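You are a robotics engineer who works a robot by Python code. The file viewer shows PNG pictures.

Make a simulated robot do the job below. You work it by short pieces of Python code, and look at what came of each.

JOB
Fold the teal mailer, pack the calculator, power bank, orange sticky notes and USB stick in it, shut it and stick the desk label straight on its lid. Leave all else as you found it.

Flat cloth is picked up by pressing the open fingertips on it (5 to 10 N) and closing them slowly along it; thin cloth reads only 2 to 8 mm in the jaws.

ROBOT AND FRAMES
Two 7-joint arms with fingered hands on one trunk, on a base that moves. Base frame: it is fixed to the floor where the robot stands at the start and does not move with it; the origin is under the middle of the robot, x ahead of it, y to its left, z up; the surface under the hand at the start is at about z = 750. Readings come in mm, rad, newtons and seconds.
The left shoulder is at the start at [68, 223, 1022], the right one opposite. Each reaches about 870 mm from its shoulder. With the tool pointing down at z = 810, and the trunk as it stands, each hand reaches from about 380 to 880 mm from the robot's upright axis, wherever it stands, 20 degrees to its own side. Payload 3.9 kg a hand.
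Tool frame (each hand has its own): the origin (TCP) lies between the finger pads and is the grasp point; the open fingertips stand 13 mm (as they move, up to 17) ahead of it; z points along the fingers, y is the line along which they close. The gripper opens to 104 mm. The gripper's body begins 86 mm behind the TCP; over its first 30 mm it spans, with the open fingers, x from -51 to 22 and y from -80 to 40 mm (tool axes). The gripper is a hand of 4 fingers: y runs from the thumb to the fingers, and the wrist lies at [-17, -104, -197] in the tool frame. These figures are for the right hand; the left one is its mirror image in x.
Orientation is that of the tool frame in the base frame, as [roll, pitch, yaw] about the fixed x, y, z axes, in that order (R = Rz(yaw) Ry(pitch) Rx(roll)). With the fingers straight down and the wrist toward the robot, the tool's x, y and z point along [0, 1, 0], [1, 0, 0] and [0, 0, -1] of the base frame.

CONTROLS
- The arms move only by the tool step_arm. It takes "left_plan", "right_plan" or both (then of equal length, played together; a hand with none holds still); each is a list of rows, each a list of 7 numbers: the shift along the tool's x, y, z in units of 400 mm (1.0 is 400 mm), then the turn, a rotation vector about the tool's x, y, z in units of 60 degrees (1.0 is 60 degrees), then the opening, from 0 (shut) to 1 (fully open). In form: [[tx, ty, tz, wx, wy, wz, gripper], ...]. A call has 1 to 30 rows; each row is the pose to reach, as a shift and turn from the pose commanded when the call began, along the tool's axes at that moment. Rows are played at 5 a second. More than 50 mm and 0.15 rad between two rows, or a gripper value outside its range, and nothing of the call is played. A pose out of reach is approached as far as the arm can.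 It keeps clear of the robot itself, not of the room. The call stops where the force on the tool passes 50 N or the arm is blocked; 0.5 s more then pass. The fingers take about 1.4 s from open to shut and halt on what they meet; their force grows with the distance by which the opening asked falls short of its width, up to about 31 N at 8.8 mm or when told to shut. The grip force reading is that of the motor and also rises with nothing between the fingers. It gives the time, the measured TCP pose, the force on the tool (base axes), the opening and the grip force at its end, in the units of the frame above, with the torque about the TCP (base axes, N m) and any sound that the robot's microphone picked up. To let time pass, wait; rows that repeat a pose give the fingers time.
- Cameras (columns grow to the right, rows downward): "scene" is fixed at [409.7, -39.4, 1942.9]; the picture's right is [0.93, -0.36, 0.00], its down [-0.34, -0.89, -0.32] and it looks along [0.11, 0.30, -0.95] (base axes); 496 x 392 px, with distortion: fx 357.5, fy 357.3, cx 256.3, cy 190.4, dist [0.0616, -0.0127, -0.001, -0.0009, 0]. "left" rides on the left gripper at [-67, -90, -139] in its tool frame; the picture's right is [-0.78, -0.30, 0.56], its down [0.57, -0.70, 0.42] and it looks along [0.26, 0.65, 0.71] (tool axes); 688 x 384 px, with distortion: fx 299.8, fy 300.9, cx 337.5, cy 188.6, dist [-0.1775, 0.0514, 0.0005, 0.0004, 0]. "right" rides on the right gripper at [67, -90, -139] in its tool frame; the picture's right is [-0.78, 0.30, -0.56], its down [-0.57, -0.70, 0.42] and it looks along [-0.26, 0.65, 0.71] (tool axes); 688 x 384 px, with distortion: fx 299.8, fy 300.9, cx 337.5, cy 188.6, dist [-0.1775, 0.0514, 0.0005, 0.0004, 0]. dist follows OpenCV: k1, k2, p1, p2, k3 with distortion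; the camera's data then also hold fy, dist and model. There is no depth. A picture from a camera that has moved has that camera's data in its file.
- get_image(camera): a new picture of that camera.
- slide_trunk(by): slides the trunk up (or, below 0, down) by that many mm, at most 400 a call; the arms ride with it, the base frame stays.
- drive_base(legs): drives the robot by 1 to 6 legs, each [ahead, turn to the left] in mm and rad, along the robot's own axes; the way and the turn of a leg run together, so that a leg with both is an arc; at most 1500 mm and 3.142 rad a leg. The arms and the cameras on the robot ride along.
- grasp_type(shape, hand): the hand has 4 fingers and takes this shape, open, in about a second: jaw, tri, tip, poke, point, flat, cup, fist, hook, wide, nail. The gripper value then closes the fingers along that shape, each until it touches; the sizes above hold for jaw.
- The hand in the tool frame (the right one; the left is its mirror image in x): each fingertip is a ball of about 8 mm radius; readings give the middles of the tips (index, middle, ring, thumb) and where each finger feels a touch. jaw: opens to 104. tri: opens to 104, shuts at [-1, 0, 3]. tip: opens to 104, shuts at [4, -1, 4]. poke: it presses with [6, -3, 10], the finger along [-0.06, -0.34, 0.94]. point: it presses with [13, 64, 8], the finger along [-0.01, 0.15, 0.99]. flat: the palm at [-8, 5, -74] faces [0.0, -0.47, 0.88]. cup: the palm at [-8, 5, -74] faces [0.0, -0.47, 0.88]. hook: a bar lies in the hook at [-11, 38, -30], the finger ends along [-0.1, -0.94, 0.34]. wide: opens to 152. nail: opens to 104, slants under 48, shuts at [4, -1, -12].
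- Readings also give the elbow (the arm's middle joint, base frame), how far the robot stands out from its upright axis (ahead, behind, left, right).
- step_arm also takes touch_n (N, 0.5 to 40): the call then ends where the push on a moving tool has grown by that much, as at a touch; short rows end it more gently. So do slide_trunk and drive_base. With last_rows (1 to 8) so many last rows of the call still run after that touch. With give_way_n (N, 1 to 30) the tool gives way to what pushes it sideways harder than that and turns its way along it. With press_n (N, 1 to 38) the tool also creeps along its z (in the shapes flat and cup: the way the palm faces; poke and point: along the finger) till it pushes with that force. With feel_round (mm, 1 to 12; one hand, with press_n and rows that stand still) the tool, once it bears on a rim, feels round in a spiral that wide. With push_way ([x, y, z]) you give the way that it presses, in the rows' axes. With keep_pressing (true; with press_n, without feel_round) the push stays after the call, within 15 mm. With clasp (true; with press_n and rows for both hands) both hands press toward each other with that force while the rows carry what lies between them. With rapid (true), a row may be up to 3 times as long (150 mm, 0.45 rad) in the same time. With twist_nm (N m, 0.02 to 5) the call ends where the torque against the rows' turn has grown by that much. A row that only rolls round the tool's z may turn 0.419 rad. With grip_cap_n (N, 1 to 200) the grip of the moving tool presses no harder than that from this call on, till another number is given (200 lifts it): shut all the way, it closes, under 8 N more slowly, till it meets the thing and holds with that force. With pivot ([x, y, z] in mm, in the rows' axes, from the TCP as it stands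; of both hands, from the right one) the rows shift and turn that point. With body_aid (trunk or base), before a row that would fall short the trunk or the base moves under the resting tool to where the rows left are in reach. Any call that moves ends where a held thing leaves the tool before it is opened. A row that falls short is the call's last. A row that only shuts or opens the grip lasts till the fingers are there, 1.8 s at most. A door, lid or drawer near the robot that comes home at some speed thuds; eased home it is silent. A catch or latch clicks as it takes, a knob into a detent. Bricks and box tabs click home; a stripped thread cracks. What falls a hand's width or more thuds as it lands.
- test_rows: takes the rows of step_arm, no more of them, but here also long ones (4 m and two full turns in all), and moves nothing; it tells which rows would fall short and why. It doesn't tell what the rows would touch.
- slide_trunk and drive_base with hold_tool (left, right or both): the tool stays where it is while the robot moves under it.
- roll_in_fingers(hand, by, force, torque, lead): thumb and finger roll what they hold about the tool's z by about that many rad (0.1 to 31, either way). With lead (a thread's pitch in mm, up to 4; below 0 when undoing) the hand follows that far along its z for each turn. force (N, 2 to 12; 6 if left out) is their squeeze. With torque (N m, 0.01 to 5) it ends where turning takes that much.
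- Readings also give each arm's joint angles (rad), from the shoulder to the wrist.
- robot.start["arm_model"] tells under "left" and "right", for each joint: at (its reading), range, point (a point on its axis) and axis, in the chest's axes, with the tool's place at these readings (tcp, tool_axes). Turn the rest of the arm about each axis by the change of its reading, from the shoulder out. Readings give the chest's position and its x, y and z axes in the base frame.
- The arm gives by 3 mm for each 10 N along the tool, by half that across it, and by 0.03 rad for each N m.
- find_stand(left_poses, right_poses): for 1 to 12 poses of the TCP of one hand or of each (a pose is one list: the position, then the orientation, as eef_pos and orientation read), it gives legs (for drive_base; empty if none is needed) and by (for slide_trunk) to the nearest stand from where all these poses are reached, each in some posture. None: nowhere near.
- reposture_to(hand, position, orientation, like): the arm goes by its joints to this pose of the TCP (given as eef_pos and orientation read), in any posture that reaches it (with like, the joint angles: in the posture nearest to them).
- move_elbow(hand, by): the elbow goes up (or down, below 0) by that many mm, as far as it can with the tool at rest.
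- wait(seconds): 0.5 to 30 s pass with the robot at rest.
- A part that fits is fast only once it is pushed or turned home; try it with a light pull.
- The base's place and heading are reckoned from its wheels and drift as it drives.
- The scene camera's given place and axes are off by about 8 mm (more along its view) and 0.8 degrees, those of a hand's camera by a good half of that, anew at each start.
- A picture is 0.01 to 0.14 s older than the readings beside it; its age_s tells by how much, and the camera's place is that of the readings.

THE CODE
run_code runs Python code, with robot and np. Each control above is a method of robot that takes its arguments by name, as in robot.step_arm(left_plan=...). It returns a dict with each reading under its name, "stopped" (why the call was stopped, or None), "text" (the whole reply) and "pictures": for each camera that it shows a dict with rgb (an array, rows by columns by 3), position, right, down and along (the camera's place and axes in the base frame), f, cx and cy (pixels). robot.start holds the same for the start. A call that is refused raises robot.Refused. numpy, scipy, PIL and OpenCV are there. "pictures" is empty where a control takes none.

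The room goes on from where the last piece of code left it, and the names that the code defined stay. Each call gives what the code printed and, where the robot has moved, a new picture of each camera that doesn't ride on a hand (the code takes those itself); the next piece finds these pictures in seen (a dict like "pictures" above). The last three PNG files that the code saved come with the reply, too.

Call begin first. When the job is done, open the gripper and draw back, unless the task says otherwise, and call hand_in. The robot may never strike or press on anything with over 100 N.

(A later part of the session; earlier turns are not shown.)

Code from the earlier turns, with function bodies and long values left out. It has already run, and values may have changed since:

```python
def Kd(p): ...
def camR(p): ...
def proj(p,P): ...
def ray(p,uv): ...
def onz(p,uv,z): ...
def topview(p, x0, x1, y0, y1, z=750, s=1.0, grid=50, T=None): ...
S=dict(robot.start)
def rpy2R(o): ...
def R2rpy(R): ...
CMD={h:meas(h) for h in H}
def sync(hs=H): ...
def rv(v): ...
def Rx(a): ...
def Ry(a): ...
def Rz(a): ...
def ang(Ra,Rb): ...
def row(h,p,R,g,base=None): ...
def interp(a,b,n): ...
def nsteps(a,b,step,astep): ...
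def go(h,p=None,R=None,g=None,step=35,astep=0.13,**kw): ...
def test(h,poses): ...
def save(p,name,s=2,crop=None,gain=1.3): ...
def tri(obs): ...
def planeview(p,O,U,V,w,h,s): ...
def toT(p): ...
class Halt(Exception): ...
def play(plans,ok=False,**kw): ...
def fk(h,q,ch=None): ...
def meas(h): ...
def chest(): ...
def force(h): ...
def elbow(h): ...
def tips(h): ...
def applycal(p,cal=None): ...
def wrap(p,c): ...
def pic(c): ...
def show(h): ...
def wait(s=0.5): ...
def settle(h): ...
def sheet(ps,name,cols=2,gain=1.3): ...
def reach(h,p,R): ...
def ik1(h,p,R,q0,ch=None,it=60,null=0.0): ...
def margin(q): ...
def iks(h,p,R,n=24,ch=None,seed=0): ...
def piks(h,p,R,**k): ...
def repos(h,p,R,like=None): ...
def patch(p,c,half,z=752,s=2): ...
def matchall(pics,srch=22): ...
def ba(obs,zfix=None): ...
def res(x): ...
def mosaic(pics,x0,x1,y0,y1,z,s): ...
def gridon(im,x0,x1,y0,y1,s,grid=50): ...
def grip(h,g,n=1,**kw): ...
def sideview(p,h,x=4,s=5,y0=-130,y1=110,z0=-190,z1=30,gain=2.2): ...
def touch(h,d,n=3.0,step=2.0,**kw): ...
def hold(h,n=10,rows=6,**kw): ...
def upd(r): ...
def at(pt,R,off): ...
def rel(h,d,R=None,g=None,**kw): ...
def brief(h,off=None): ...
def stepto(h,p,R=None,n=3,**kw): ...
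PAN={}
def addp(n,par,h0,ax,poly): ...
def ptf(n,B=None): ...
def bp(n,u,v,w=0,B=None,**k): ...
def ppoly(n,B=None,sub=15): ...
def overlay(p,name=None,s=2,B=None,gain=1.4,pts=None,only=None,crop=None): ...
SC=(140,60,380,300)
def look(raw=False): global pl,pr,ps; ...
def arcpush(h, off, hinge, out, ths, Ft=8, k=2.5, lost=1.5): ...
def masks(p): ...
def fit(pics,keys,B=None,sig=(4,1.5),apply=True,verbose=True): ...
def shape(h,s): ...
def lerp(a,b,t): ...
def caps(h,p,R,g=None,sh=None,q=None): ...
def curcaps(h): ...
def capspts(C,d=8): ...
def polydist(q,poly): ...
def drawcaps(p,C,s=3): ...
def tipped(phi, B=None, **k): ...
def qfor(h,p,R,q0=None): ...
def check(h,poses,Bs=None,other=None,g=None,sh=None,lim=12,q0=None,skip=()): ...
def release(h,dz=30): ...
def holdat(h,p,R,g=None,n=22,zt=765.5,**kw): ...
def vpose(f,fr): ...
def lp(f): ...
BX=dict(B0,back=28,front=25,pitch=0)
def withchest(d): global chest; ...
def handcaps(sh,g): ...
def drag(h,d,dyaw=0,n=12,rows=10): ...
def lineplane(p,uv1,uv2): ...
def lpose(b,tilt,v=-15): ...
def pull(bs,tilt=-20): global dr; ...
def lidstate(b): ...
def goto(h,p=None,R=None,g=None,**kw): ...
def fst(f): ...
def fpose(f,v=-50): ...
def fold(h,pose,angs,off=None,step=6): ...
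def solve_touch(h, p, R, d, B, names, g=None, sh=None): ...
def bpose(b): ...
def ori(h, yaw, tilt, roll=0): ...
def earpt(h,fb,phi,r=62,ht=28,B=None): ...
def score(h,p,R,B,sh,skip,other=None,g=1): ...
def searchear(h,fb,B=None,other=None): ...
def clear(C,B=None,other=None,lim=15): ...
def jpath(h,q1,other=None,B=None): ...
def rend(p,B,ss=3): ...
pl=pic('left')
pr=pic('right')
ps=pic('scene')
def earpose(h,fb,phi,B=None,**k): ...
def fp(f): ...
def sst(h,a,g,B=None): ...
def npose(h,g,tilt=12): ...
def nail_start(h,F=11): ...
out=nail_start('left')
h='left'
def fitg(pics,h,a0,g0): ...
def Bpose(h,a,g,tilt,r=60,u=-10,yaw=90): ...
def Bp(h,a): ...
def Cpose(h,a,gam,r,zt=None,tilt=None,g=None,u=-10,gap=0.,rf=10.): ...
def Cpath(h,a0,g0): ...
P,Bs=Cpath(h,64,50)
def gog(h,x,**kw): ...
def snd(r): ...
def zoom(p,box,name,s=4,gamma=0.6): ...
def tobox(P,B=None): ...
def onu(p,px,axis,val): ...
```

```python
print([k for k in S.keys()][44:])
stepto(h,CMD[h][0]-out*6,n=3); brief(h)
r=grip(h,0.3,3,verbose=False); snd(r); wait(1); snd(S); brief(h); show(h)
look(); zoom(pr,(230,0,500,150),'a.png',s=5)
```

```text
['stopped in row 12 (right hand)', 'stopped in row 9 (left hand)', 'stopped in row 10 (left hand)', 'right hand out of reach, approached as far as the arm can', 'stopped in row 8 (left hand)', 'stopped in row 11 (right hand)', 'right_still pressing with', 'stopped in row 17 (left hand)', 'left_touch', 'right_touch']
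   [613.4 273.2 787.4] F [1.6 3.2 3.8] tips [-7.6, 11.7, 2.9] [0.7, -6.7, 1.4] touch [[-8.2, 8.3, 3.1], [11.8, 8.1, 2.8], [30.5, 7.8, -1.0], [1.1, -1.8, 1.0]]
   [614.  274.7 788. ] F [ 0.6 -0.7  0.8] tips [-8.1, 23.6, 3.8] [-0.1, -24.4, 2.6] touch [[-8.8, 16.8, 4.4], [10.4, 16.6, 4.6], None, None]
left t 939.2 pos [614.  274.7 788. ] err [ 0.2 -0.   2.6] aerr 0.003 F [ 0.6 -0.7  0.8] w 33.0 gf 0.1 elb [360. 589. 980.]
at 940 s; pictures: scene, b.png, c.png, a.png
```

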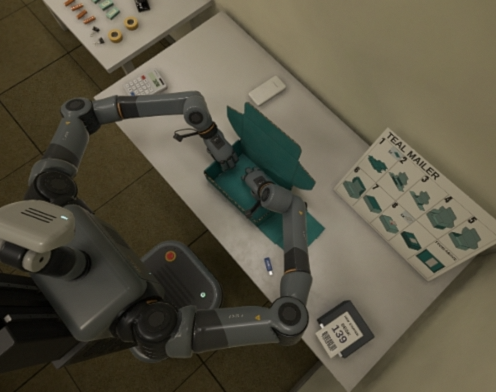

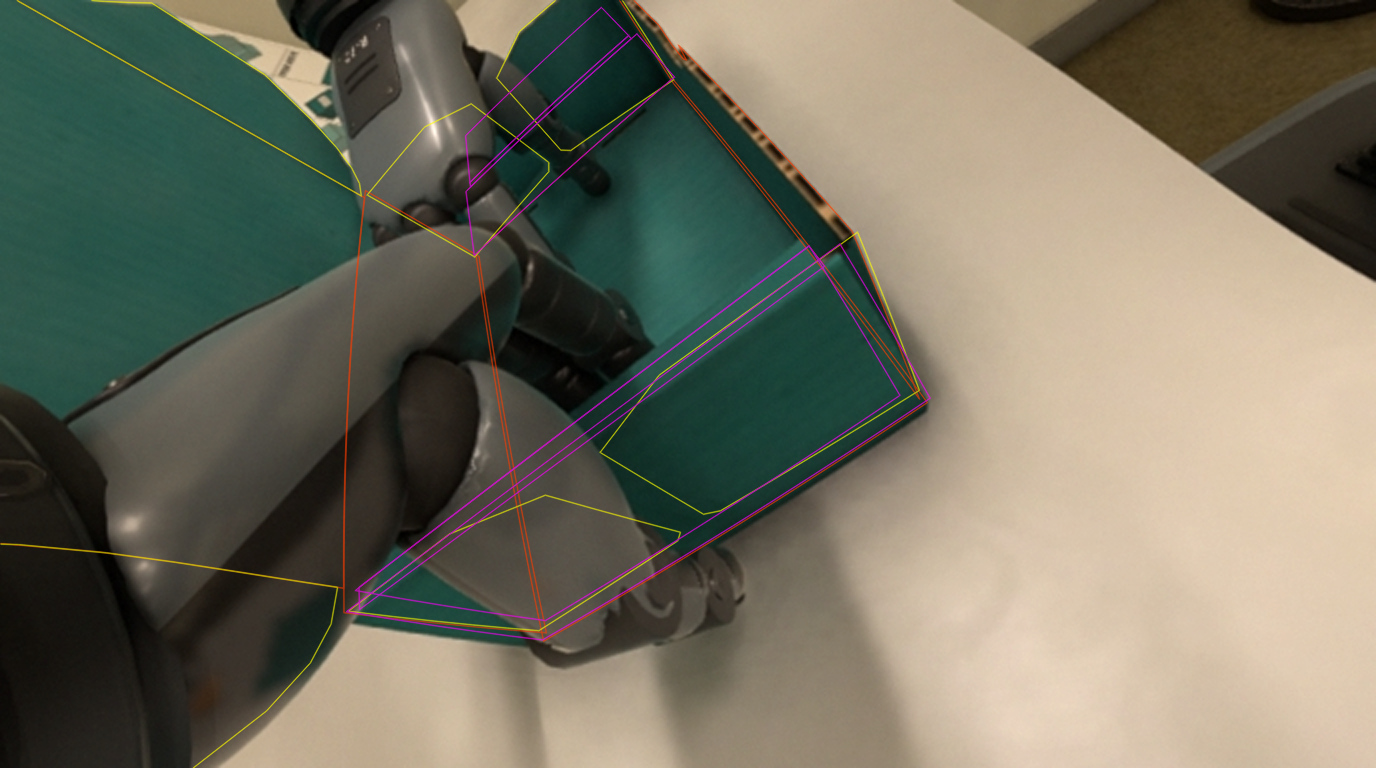

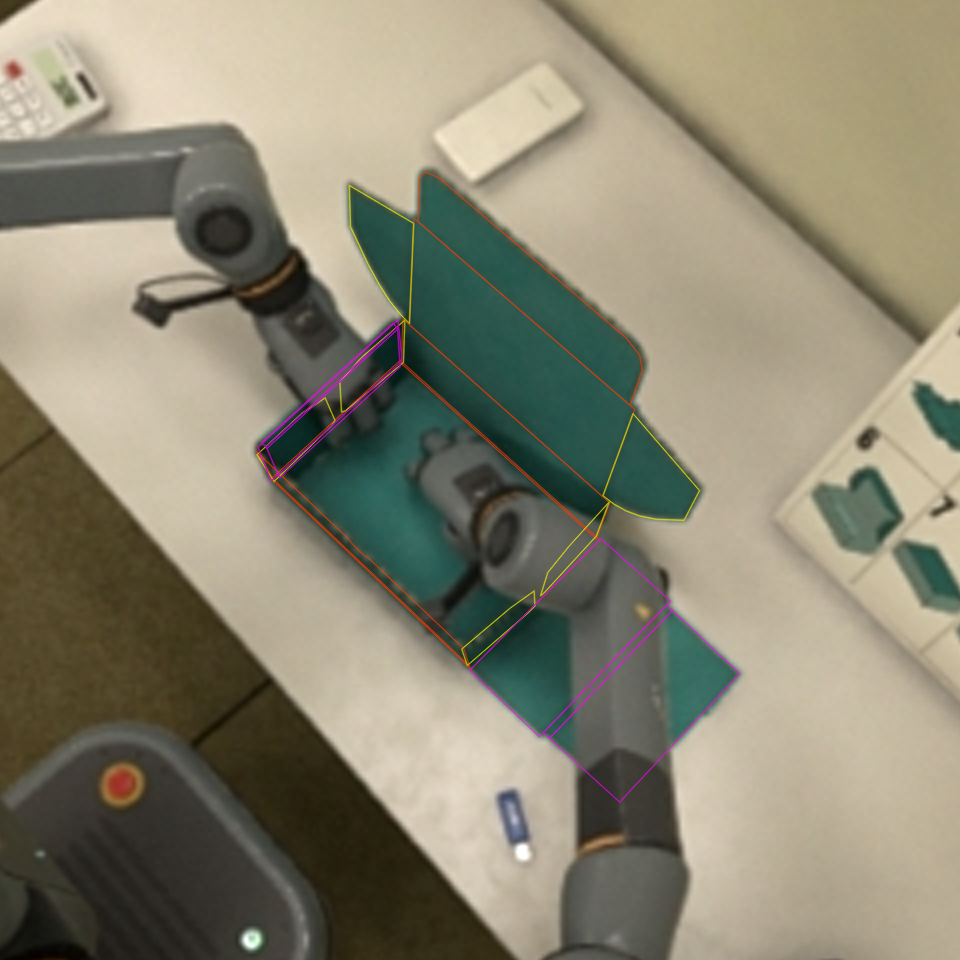

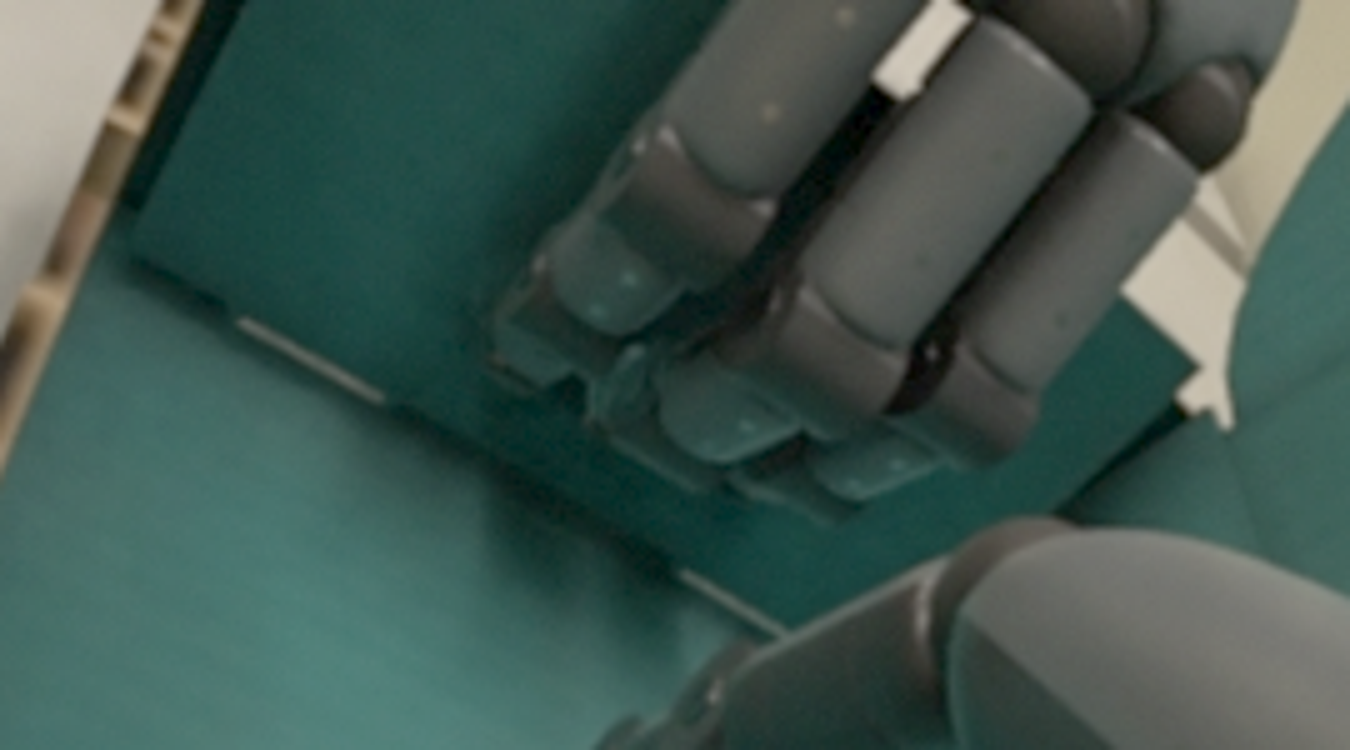

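```python
BX.update(sideL=90,stripL=60,innerL=108)
PK={'right':np.array([6,-3,10.]),'left':np.array([-6,-3,10.])}
pL,RL=CMD['left']
qL,_=qfor('left',pL,RL)
for uL in (-10,15):
    pl_=pL+Rz(BX['yaw'])@np.array([uL+10,0,0]); CL=caps('left',pl_,RL,0.15,'jaw',qfor('left',pl_,RL)[0])
    print('uL',uL,[c for c in clear(CL,BX,None,25) if c[2] in('back','lid','dustL','tuck')][:4])
    for yaw,tilt in [(70,20),(55,20),(40,20),(25,20),(10,20),(40,8),(25,8)]:
        R=ori('right',yaw,tilt); p=at(bp('base',-55,119,85),R,PK['right'])
        print(yaw,tilt,end=' '); check('right',[(p,R)],BX,CL,g=1.0,sh='poke',lim=22,skip=[('index2',k) for k in PAN]+[('index1',k) for k in PAN])
```

```text
uL -10 []
70 20 0 [575. 264. 848.] ik 0 m 0.43 [(-12, 'ring0', 'otherarm'), (-12, 'ring1', 'otherarm'), (-5, 'middle0', 'otherarm'), (-4, 'middle1', 'otherarm'), (-4, 'ring2', 'otherarm'), (4, 'middle2', 'otherarm'), (16, 'index0', 'otherarm')]
55 20 0 [574. 263. 848.] ik 0 m 0.07 [(-7, 'middle0', 'otherarm'), (-7, 'ring0', 'otherarm'), (-7, 'ring1', 'otherarm'), (-6, 'middle1', 'otherarm'), (2, 'ring2', 'otherarm'), (8, 'middle2', 'otherarm'), (13, 'index0', 'otherarm')]
40 20 0 [573. 262. 848.] ik 0 m 0.03 [(-7, 'middle0', 'otherarm'), (-7, 'middle1', 'otherarm'), (-3, 'ring0', 'otherarm'), (-2, 'ring1', 'otherarm'), (9, 'ring2', 'otherarm'), (10, 'index0', 'otherarm'), (11, 'index1', 'otherarm')]
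25 20 0 [572. 261. 848.] ik 160 m 0.00 [(-5, 'middle0', 'otherarm'), (-4, 'middle1', 'otherarm'), (3, 'ring0', 'otherarm'), (3, 'ring1', 'otherarm'), (8, 'index0', 'otherarm'), (9, 'index1', 'otherarm'), (16, 'index2', 'otherarm')]
10 20 0 [570. 260. 848.] ik 352 m 0.00 [(-1, 'middle0', 'otherarm'), (-1, 'middle1', 'otherarm'), (7, 'index0', 'otherarm'), (7, 'index1', 'otherarm'), (8, 'ring0', 'otherarm'), (9, 'ring1', 'otherarm'), (15, 'index2', 'otherarm')]
40 8 0 [575. 263. 848.] ik 1 m 0.00 [(-16, 'middle0', 'otherarm'), (-15, 'middle1', 'otherarm'), (-10, 'ring0', 'otherarm'), (-10, 'ring1', 'otherarm'), (2, 'ring2', 'otherarm'), (3, 'index0', 'otherarm'), (4, 'index1', 'otherarm')]
25 8 0 [574. 262. 848.] ik 155 m 0.00 [(-15, 'middle0', 'otherarm'), (-15, 'middle1', 'otherarm'), (-6, 'ring0', 'otherarm'), (-5, 'ring1', 'otherarm'), (0, 'index0', 'otherarm'), (1, 'index1', 'otherarm'), (9, 'middle2', 'otherarm')]
uL 15 [(20, 'j7', 'dustL'), (24, 'palm', 'lid')]
70 20 0 [575. 264. 848.] ik 0 m 0.43 [(5, 'ring0', 'otherarm'), (6, 'ring1', 'otherarm'), (15, 'ring2', 'otherarm'), (20, 'middle0', 'otherarm'), (20, 'middle1', 'otherarm')]
55 20 0 [574. 263. 848.] ik 0 m 0.07 [(7, 'ring0', 'otherarm'), (8, 'ring1', 'otherarm'), (17, 'middle0', 'otherarm'), (18, 'middle1', 'otherarm'), (22, 'ring2', 'otherarm'), (22, 'thumb1', 'innerL'), (22, 'thumb1', 'stripL')]
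40 20 0 [573. 262. 848.] ik 0 m 0.03 [(12, 'ring0', 'otherarm'), (12, 'ring1', 'otherarm'), (16, 'middle0', 'otherarm'), (17, 'middle1', 'otherarm'), (19, 'thumb1', 'innerL'), (19, 'thumb1', 'stripL'), (21, 'thumb2', 'innerL')]
25 20 0 [572. 261. 848.] ik 160 m 0.00 [(17, 'middle0', 'otherarm'), (17, 'thumb1', 'innerL'), (17, 'thumb1', 'stripL'), (18, 'middle1', 'otherarm'), (18, 'ring0', 'otherarm'), (18, 'ring1', 'otherarm'), (19, 'thumb2', 'innerL')]
10 20 0 [570. 260. 848.] ik 352 m 0.00 [(16, 'thumb1', 'innerL'), (16, 'thumb1', 'stripL'), (17, 'thumb2', 'innerL'), (17, 'thumb2', 'stripL'), (20, 'middle0', 'otherarm'), (20, 'thumb1', 'sideL'), (21, 'middle1', 'otherarm')]
40 8 0 [575. 263. 848.] ik 1 m 0.00 [(0, 'ring0', 'otherarm'), (1, 'ring1', 'otherarm'), (8, 'middle0', 'otherarm'), (8, 'middle1', 'otherarm'), (22, 'ring2', 'otherarm'), (22, 'thumb1', 'innerL'), (22, 'thumb1', 'stripL')]
25 8 0 [574. 262. 848.] ik 155 m 0.00 [(6, 'ring0', 'otherarm'), (6, 'ring1', 'otherarm'), (7, 'middle0', 'otherarm'), (8, 'middle1', 'otherarm'), (21, 'thumb1', 'innerL'), (21, 'thumb1', 'stripL')]
at 940 s; pictures: none, as the robot has not moved
```

```python
h='left'
sync([h])
for i in (8,7):
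    p,R,g=P[i]; gog(h,(p+out*3,R,g+0.08),step=4,grip_cap_n=200); wait(0.5); brief(h)
p,R=CMD[h]; go(h,p+out*4+[0,0,12],R,0.95,step=3,verbose=False); wait(0.5); brief(h)
rel(h,[0,0,100],step=12,verbose=False)
goto(h,bp('base',-10,190,190),ori(h,90,20))
look()
B=fit([pl,pr,ps],['sideL','stripL','innerL'],B=dict(BX,sideL=78,stripL=40,innerL=92),apply=False)
BX.update(B); overlay(pl,'b.png'); overlay(ps,'c.png',s=4,crop=SC); zoom(pr,(230,0,500,150),'a.png',s=5)
```

```text
[615.2 260.1 793. ] F [-0.1 -1.   0.4] tips [-9.6, 30.1, 2.8] [-0.2, -29.2, 3.1] touch None
   [615.7 256.3 798.9] F [ 0.5 -0.4  0.7] tips [-10.6, 34.9, 4.0] [0.0, -36.5, 3.0] touch None
   [614.9 259.3 811.9] F [ 0.  -0.4  0.3] tips [-11.5, 52.7, 4.7] [1.0, -57.8, 2.6] touch None
{'sideL': np.float64(86.4), 'stripL': np.float64(52.7), 'innerL': np.float64(90.9)} sens [2.6 0.6 0.1]
at 953 s; pictures: scene, b.png, c.png, a.png
```

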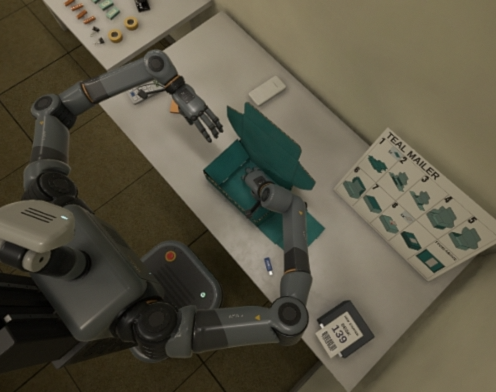

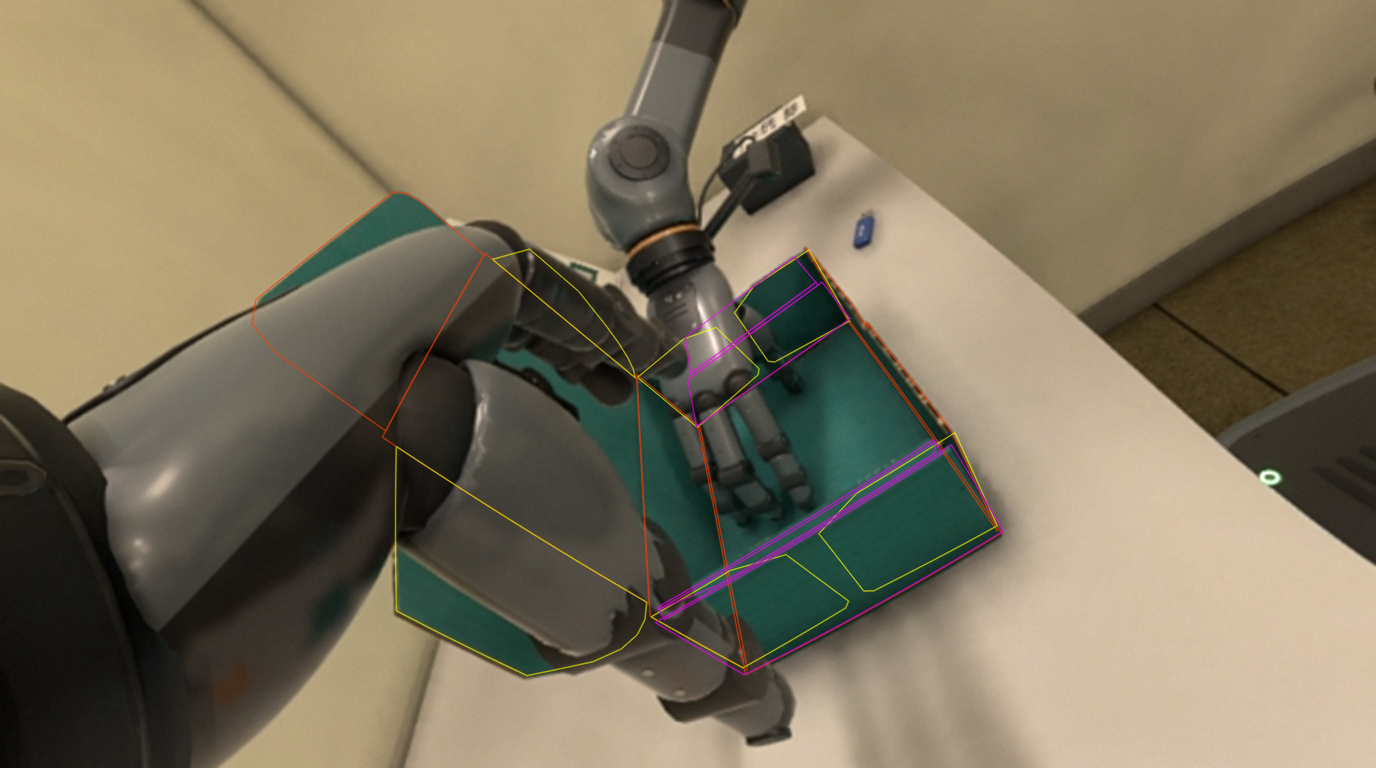

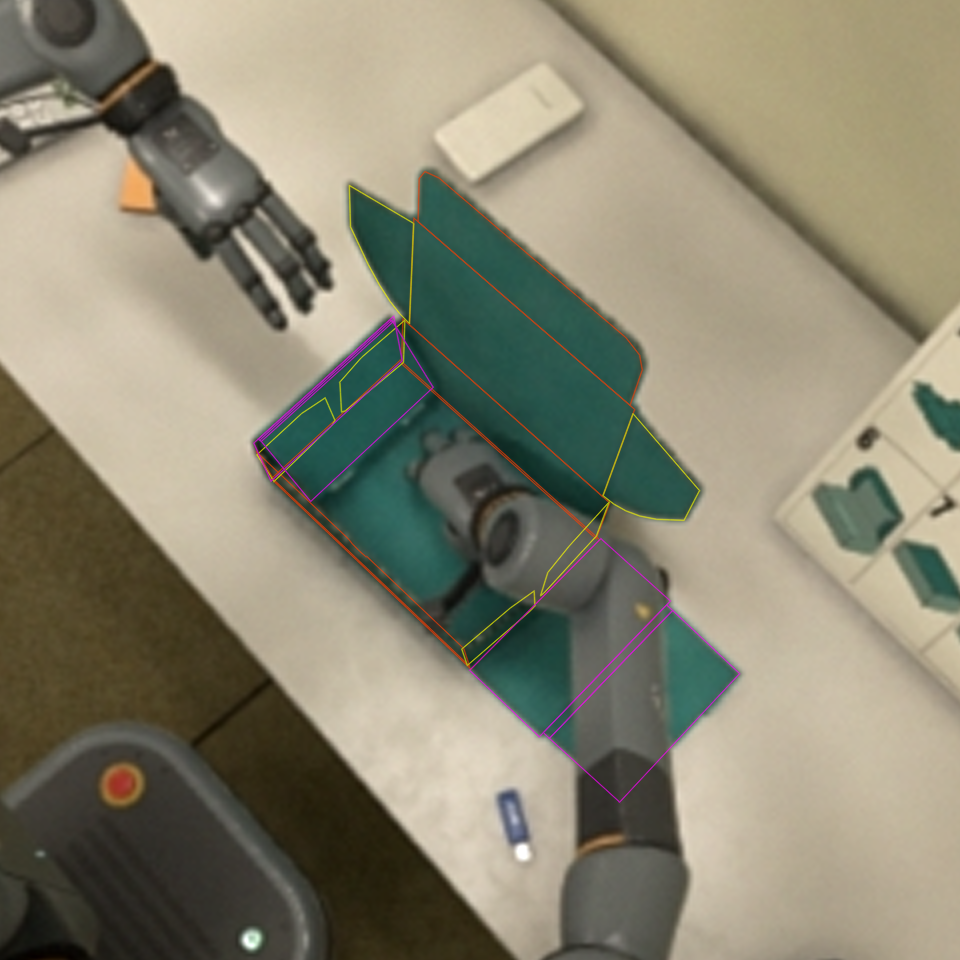

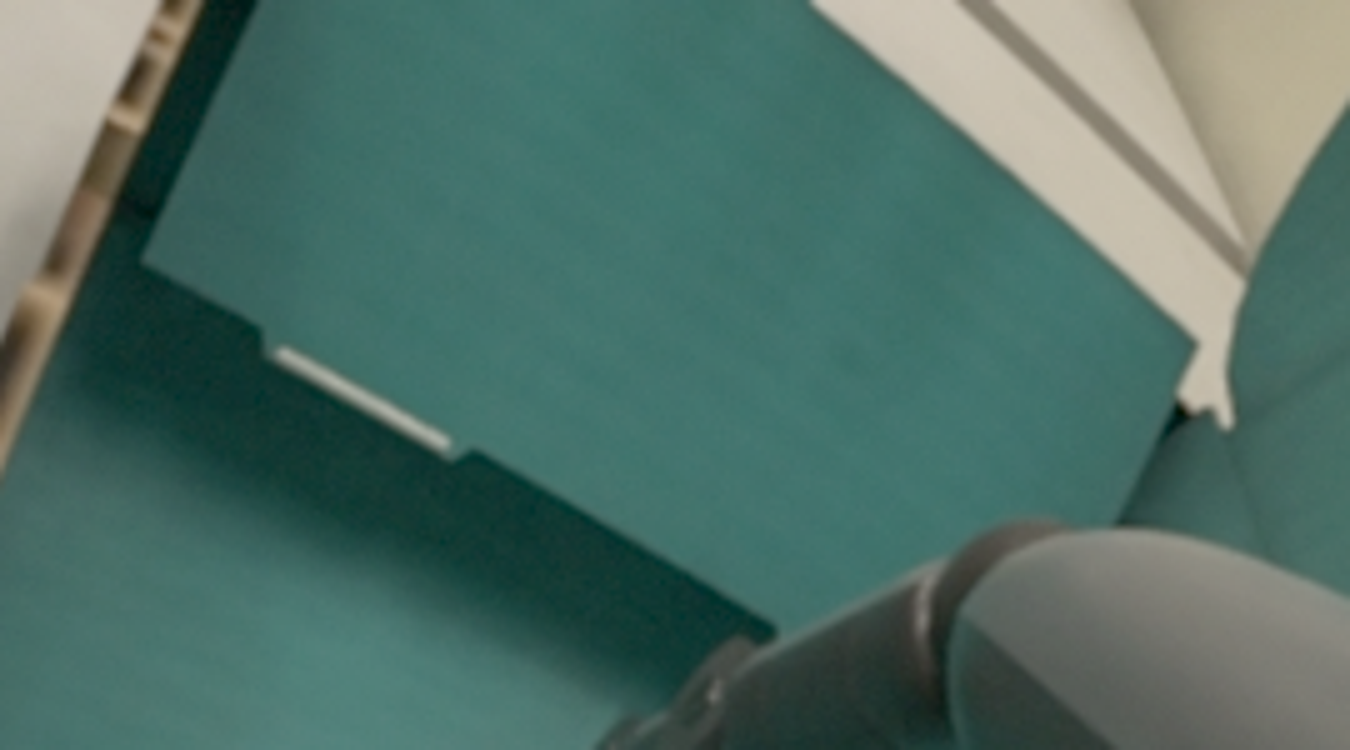

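```python
release('right',12)
pr_=bp('base',2,-50,0); Rr=ori('right',76,0)
check('right',[(pr_+[0,0,11],Rr)],BX,None,g=0.8,lim=25)
go('right',[pr_[0],pr_[1],775],Rr,0.8,step=8,verbose=False); wait(0.5)
touch('right',[0,0,-16],n=3,step=1.5,verbose=False); hold('right',24)
shape(h,'flat'); sync([h]); print(S['left_fingertips'])
PF={'left':np.array([8,24,-64.]),'right':np.array([-8,24,-64.])}
Rf=ori(h,90,33); pf=at(bp('base',0,123,87),Rf,PF[h])
check(h,[(pf+[0,0,60],Rf),(pf+[0,0,20],Rf),(pf,Rf),(pf+[0,0,-6],Rf)],BX,curcaps('right'),g=1,sh='flat',lim=18)
```

```text
0 [639. 102. 764.] ik 0 m 0.82 [(-2, 'index2', 'base'), (-2, 'middle2', 'base'), (-1, 'thumb2', 'base'), (0, 'index2', 'table'), (0, 'middle2', 'table'), (2, 'ring2', 'base'), (2, 'thumb2', 'table')]
STOPPED: stopped in row 4 (right hand): the force on the tool changed by as much as was asked; the commanded pose now lies on the row's line, as far along as the tool got
right t 961.0 pos [638.2 100.2 764.7] err [0. 0. 0.] aerr 0.000 F [-3.3 -3.5 23.2] w 80.8 gf 0.1 elb [ 413. -250. 1045.]
  touch [None, [-9.6, 47.8, 13.0], None, [3.3, -55.7, 11.5]]
[[-15.4, 90.8, -19.2], [10.7, 101.2, -15.3], [37.9, 94.5, -20.4], [-49.1, 52.0, -44.6]]
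0 [617. 259. 833.] ik 0 m 0.94 []
1 [617. 259. 793.] ik 0 m 0.96 [(8, 'thumb0', 'innerL'), (8, 'thumb0', 'stripL'), (10, 'thumb0', 'sideL'), (10, 'thumb1', 'innerL'), (10, 'thumb1', 'stripL'), (14, 'thumb1', 'sideL'), (16, 'thumb0', 'earFL')]
2 [617. 259. 773.] ik 0 m 0.97 [(-8, 'thumb1', 'stripL'), (-7, 'thumb0', 'sideL'), (-7, 'thumb0', 'stripL'), (-7, 'thumb1', 'innerL'), (-6, 'thumb1', 'sideL'), (-3, 'thumb0', 'innerL'), (-2, 'thumb1', 'earFL')]
3 [617. 259. 767.] ik 0 m 0.98 [(-11, 'thumb1', 'sideL'), (-11, 'thumb1', 'stripL'), (-10, 'thumb1', 'innerL'), (-8, 'thumb0', 'sideL'), (-8, 'thumb0', 'stripL'), (-8, 'thumb1', 'earFL'), (-5, 'palm', 'innerL')]
at 962 s; pictures: scene
```

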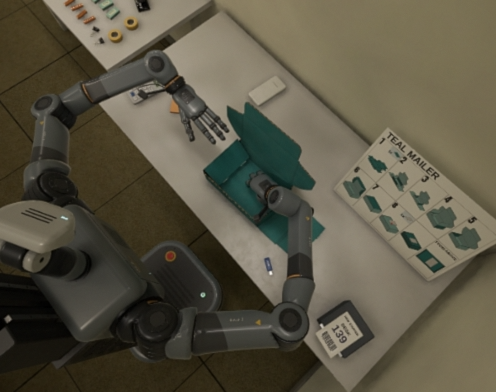

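```python
PF={'left':np.array([10,72,-36.]),'right':np.array([-10,72,-36.])}
Rf=ori(h,90,30); pf=at(bp('base',0,124,87),Rf,PF[h])
check(h,[(pf+[0,0,20],Rf),(pf,Rf),(pf+[0,0,-6],Rf)],BX,curcaps('right'),g=1,sh='flat',lim=12)
goto(h,pf+[0,0,70],Rf); goto(h,pf+[0,0,12],Rf,step=15)
touch(h,[0,0,-22],n=3,step=1.2,verbose=False); brief(h,PF[h])
for i in range(12):
    d=np.array([0,0,-1.8])-out*(0.8 if force(h)@out<4 else 0)
    r=stepto(h,CMD[h][0]+d,n=2); snd(r); print(i,tobox(meas(h)[0]+meas(h)[1]@PF[h]).round(1),end=''); brief(h,PF[h])
    if force(h)[2]>30: break
look(); zoom(pr,(230,0,500,150),'a.png',s=5)
```

```text
0 [610. 319. 792.] ik 0 m 0.85 []
1 [610. 319. 772.] ik 0 m 0.87 [(-2, 'index1', 'innerL'), (-2, 'index1', 'stripL'), (0, 'middle0', 'innerL'), (0, 'middle0', 'stripL'), (0, 'middle1', 'innerL'), (0, 'middle1', 'stripL'), (1, 'ring1', 'innerL')]
2 [610. 319. 766.] ik 0 m 0.89 [(-7, 'index1', 'innerL'), (-7, 'index1', 'stripL'), (-6, 'middle0', 'innerL'), (-6, 'middle0', 'stripL'), (-6, 'middle1', 'innerL'), (-6, 'middle1', 'stripL'), (-5, 'ring1', 'innerL')]
STOPPED: stopped in row 15 (left hand): the force on the tool changed by as much as was asked; the commanded pose now lies on the row's line, as far along as the tool got
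   [621.9 277.1 840. ] F [-0.6 -1.   4. ] tips [-17.9, 96.1, -24.9] [-40.1, 55.9, -46.4] touch [None, None, [37.1, 70.7, -33.9], None]
0 [ -2.6 123.6  84.2]   [621.1 274.8 836.7] F [0.6 0.7 2.2] tips [-16.6, 96.4, -24.7] [-40.1, 55.9, -46.4] touch [[-15.3, 71.5, -38.4], None, [36.5, 71.7, -36.4], None]
1 [ -1.8 124.   84.5]   [621.9 275.3 837. ] F [ 0.5 -0.7  3.2] tips [-15.6, 95.7, -23.6] [-40.1, 55.9, -46.4] touch [[-15.1, 71.9, -37.7], None, [37.3, 72.3, -37.3], None]
2 [ -2.  122.5  84.1]   [621.8 273.8 836.6] F [-1.6  0.4  5.9] tips [-17.0, 96.2, -24.6] [-40.1, 55.9, -46.4] touch [[-15.2, 71.6, -38.3], None, [36.3, 72.0, -38.3], None]
3 [ -1.6 122.8  84.5]   [622.2 274.2 837. ] F [-0.8 -0.4  7.4] tips [-17.9, 97.1, -26.5] [-40.1, 55.9, -46.4] touch [[-14.7, 72.3, -39.1], None, [37.1, 72.1, -39.2], None]
4 [ -1.9 121.4  81.7]   [622.  272.7 834.2] F [-0.7  0.2  6.8] tips [-17.5, 95.5, -24.8] [-40.1, 55.9, -46.4] touch [[-15.3, 72.0, -40.5], [10.9, 71.9, -40.3], [36.6, 72.7, -39.6], None]
5 [ -1.1 120.3  81.1]   [622.8 271.6 833.6] F [-1.3 -0.3 11.9] tips [-17.1, 95.8, -24.8] [-40.1, 55.9, -46.4] touch [[-15.4, 72.6, -39.5], None, [36.5, 72.4, -39.9], None]
6 [ -2.8 120.3  81.7]   [621.2 271.6 834.2] F [-1.8  0.9 12.7] tips [-17.1, 95.8, -24.8] [-40.1, 55.9, -46.4] touch [[-14.9, 71.7, -40.1], None, [37.0, 71.4, -39.7], None]
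7 [ -2.7 120.3  81.2]   [621.3 271.5 833.7] F [-0.2  1.1 15.3] tips [-18.0, 97.1, -26.6] [-40.1, 55.9, -46.4] touch [[-15.1, 71.2, -40.9], None, [36.8, 71.4, -40.7], None]
8 [ -0.5 116.6  82. ]   [623.7 268.  834.5] F [-0.3 -1.1 16.5] tips [-16.1, 95.4, -24.6] [-40.1, 55.9, -46.4] touch [[-15.0, 71.7, -41.6], [11.3, 70.8, -41.9], [36.2, 71.3, -40.7], None]
9 [ -0.7 116.6  81.6]   [623.5 268.  834.1] F [-0.1 -0.8 20.3] tips [-16.7, 95.6, -24.6] [-40.1, 55.9, -46.4] touch [[-14.9, 72.9, -42.6], [11.6, 70.2, -42.2], [36.4, 71.1, -42.1], None]
10 [ -1.6 116.2  80.5]   [622.7 267.5 833. ] F [-1.2 -0.1 22.5] tips [-16.7, 95.6, -24.6] [-40.1, 55.9, -46.4] touch [[-15.5, 71.0, -42.5], [11.4, 70.8, -42.2], [36.5, 70.3, -42.6], None]
11 [ -1.5 114.8  78.4]   [622.9 266.2 830.9] F [ 1.  -4.2 23.4] tips [-16.7, 95.6, -24.6] [-40.1, 55.9, -46.4] touch [[-15.3, 70.1, -40.6], [11.4, 71.4, -41.0], [37.4, 71.5, -41.5], [-40.8, 62.9, -41.4]]
at 979 s; pictures: scene, b.png, c.png, a.png
```

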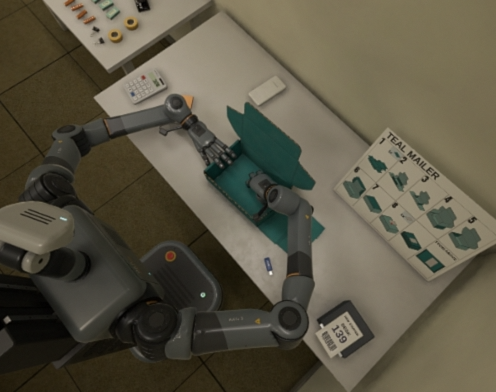

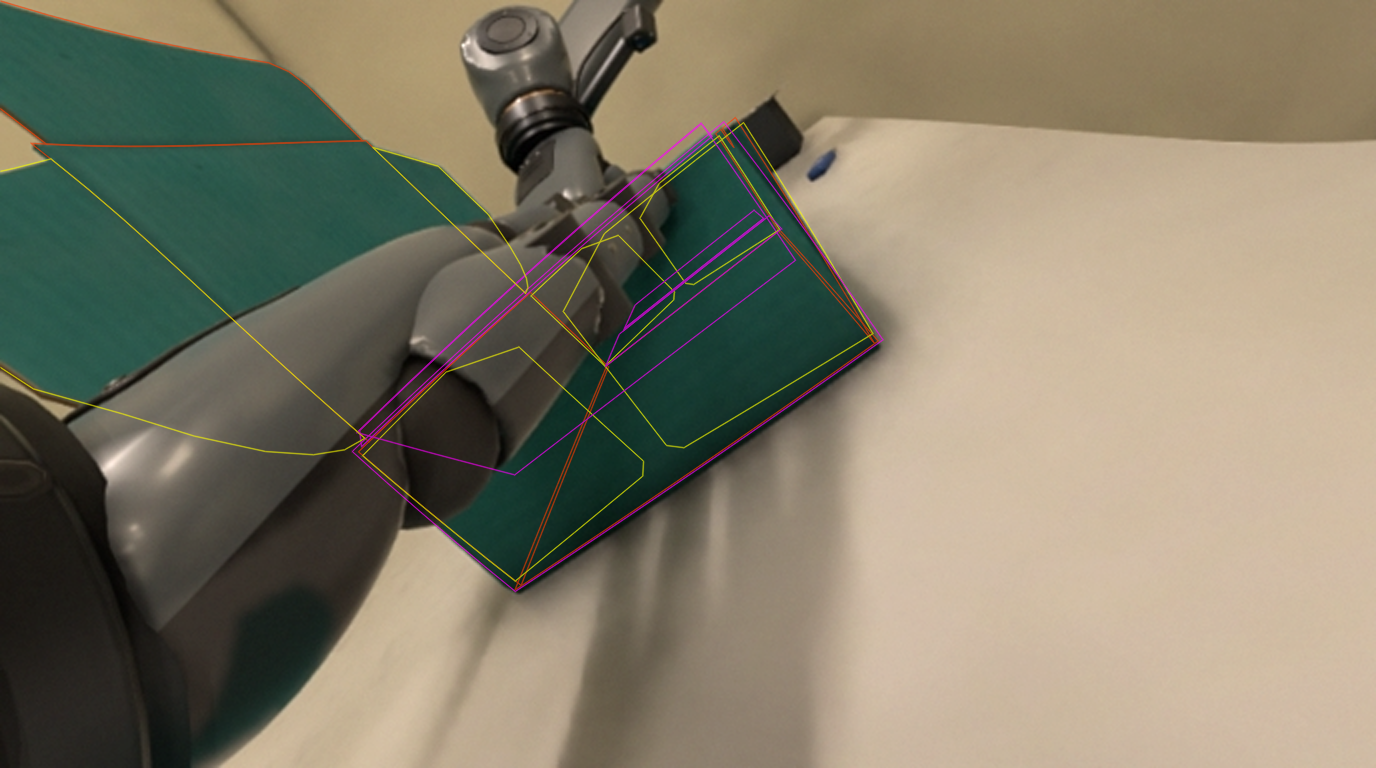

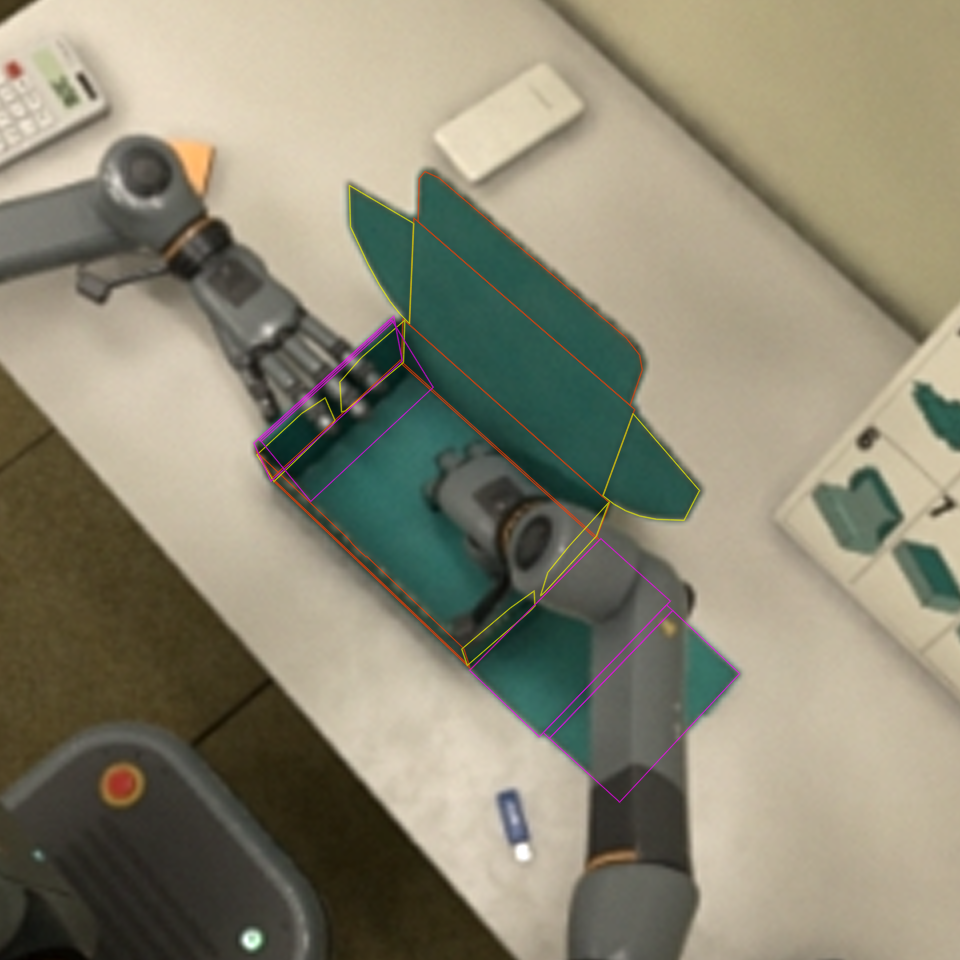

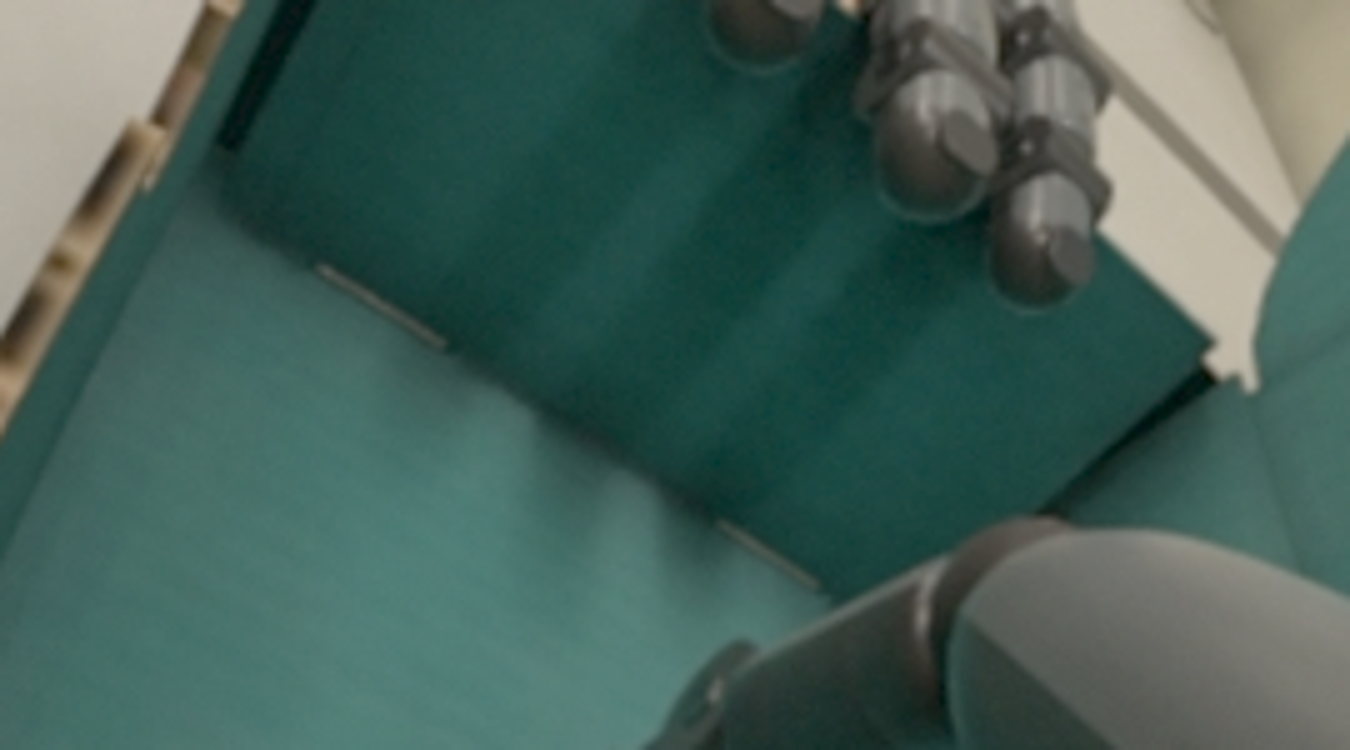

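```python
for i in range(8):
    d=np.array([0,0,-1.6])
    r=stepto(h,CMD[h][0]+d,n=3); snd(r); print(i,tobox(meas(h)[0]+meas(h)[1]@PF[h]).round(1),end=''); brief(h,PF[h])
    if force(h)[2]>35: break
look(); zoom(pr,(230,0,500,150),'a.png',s=5)
```

```text
0 [ -1.1 114.3  78.6]   [623.3 265.7 831.1] F [-0.2 -5.2 23.7] tips [-15.6, 94.7, -22.8] [-40.1, 55.9, -46.4] touch [[-15.4, 71.9, -42.0], [10.1, 72.0, -41.8], [37.6, 72.0, -41.7], [-40.9, 63.7, -41.9]]
1 [ -0.9 114.6  79.1]   [623.5 266.  831.6] F [-1.5 -5.8 27.2] tips [-15.6, 94.7, -22.8] [-40.1, 55.9, -46.4] touch [[-14.5, 72.0, -41.8], [11.2, 72.5, -42.0], [37.1, 70.7, -41.6], [-40.8, 62.8, -42.0]]
2 [ -2.3 116.3  79.9]   [622.  267.6 832.4] F [ 1.9 -6.  31. ] tips [-17.3, 96.8, -25.6] [-40.1, 55.9, -46.4] touch [[-15.0, 70.8, -40.6], [11.8, 71.1, -40.6], [36.7, 71.3, -41.1], None]
3 [ -0.4 114.7  77.7]   [624.  266.2 830.2] F [ 0.2 -4.  29.5] tips [-15.9, 94.0, -24.0] [-40.1, 55.9, -46.4] touch [[-14.4, 72.8, -41.0], None, [35.9, 72.0, -41.7], [-40.5, 62.9, -41.8]]
4 [ -0.8 115.3  76.1]   [623.6 266.7 828.6] F [ 0.6 -4.1 32.1] tips [-15.9, 95.3, -24.4] [-40.1, 55.9, -46.4] touch [[-15.6, 72.0, -43.2], [10.1, 72.1, -42.6], [36.4, 72.0, -42.2], [-41.0, 63.7, -42.1]]
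5 [ -1.  116.4  78.7]   [623.3 267.8 831.2] F [ 0.2 -4.8 35.5] tips [-17.2, 98.0, -26.6] [-40.1, 55.9, -46.4] touch [[-15.2, 72.3, -41.1], [11.3, 72.7, -41.2], [37.2, 71.5, -41.4], None]
at 985 s; pictures: scene, b.png, c.png, a.png
```

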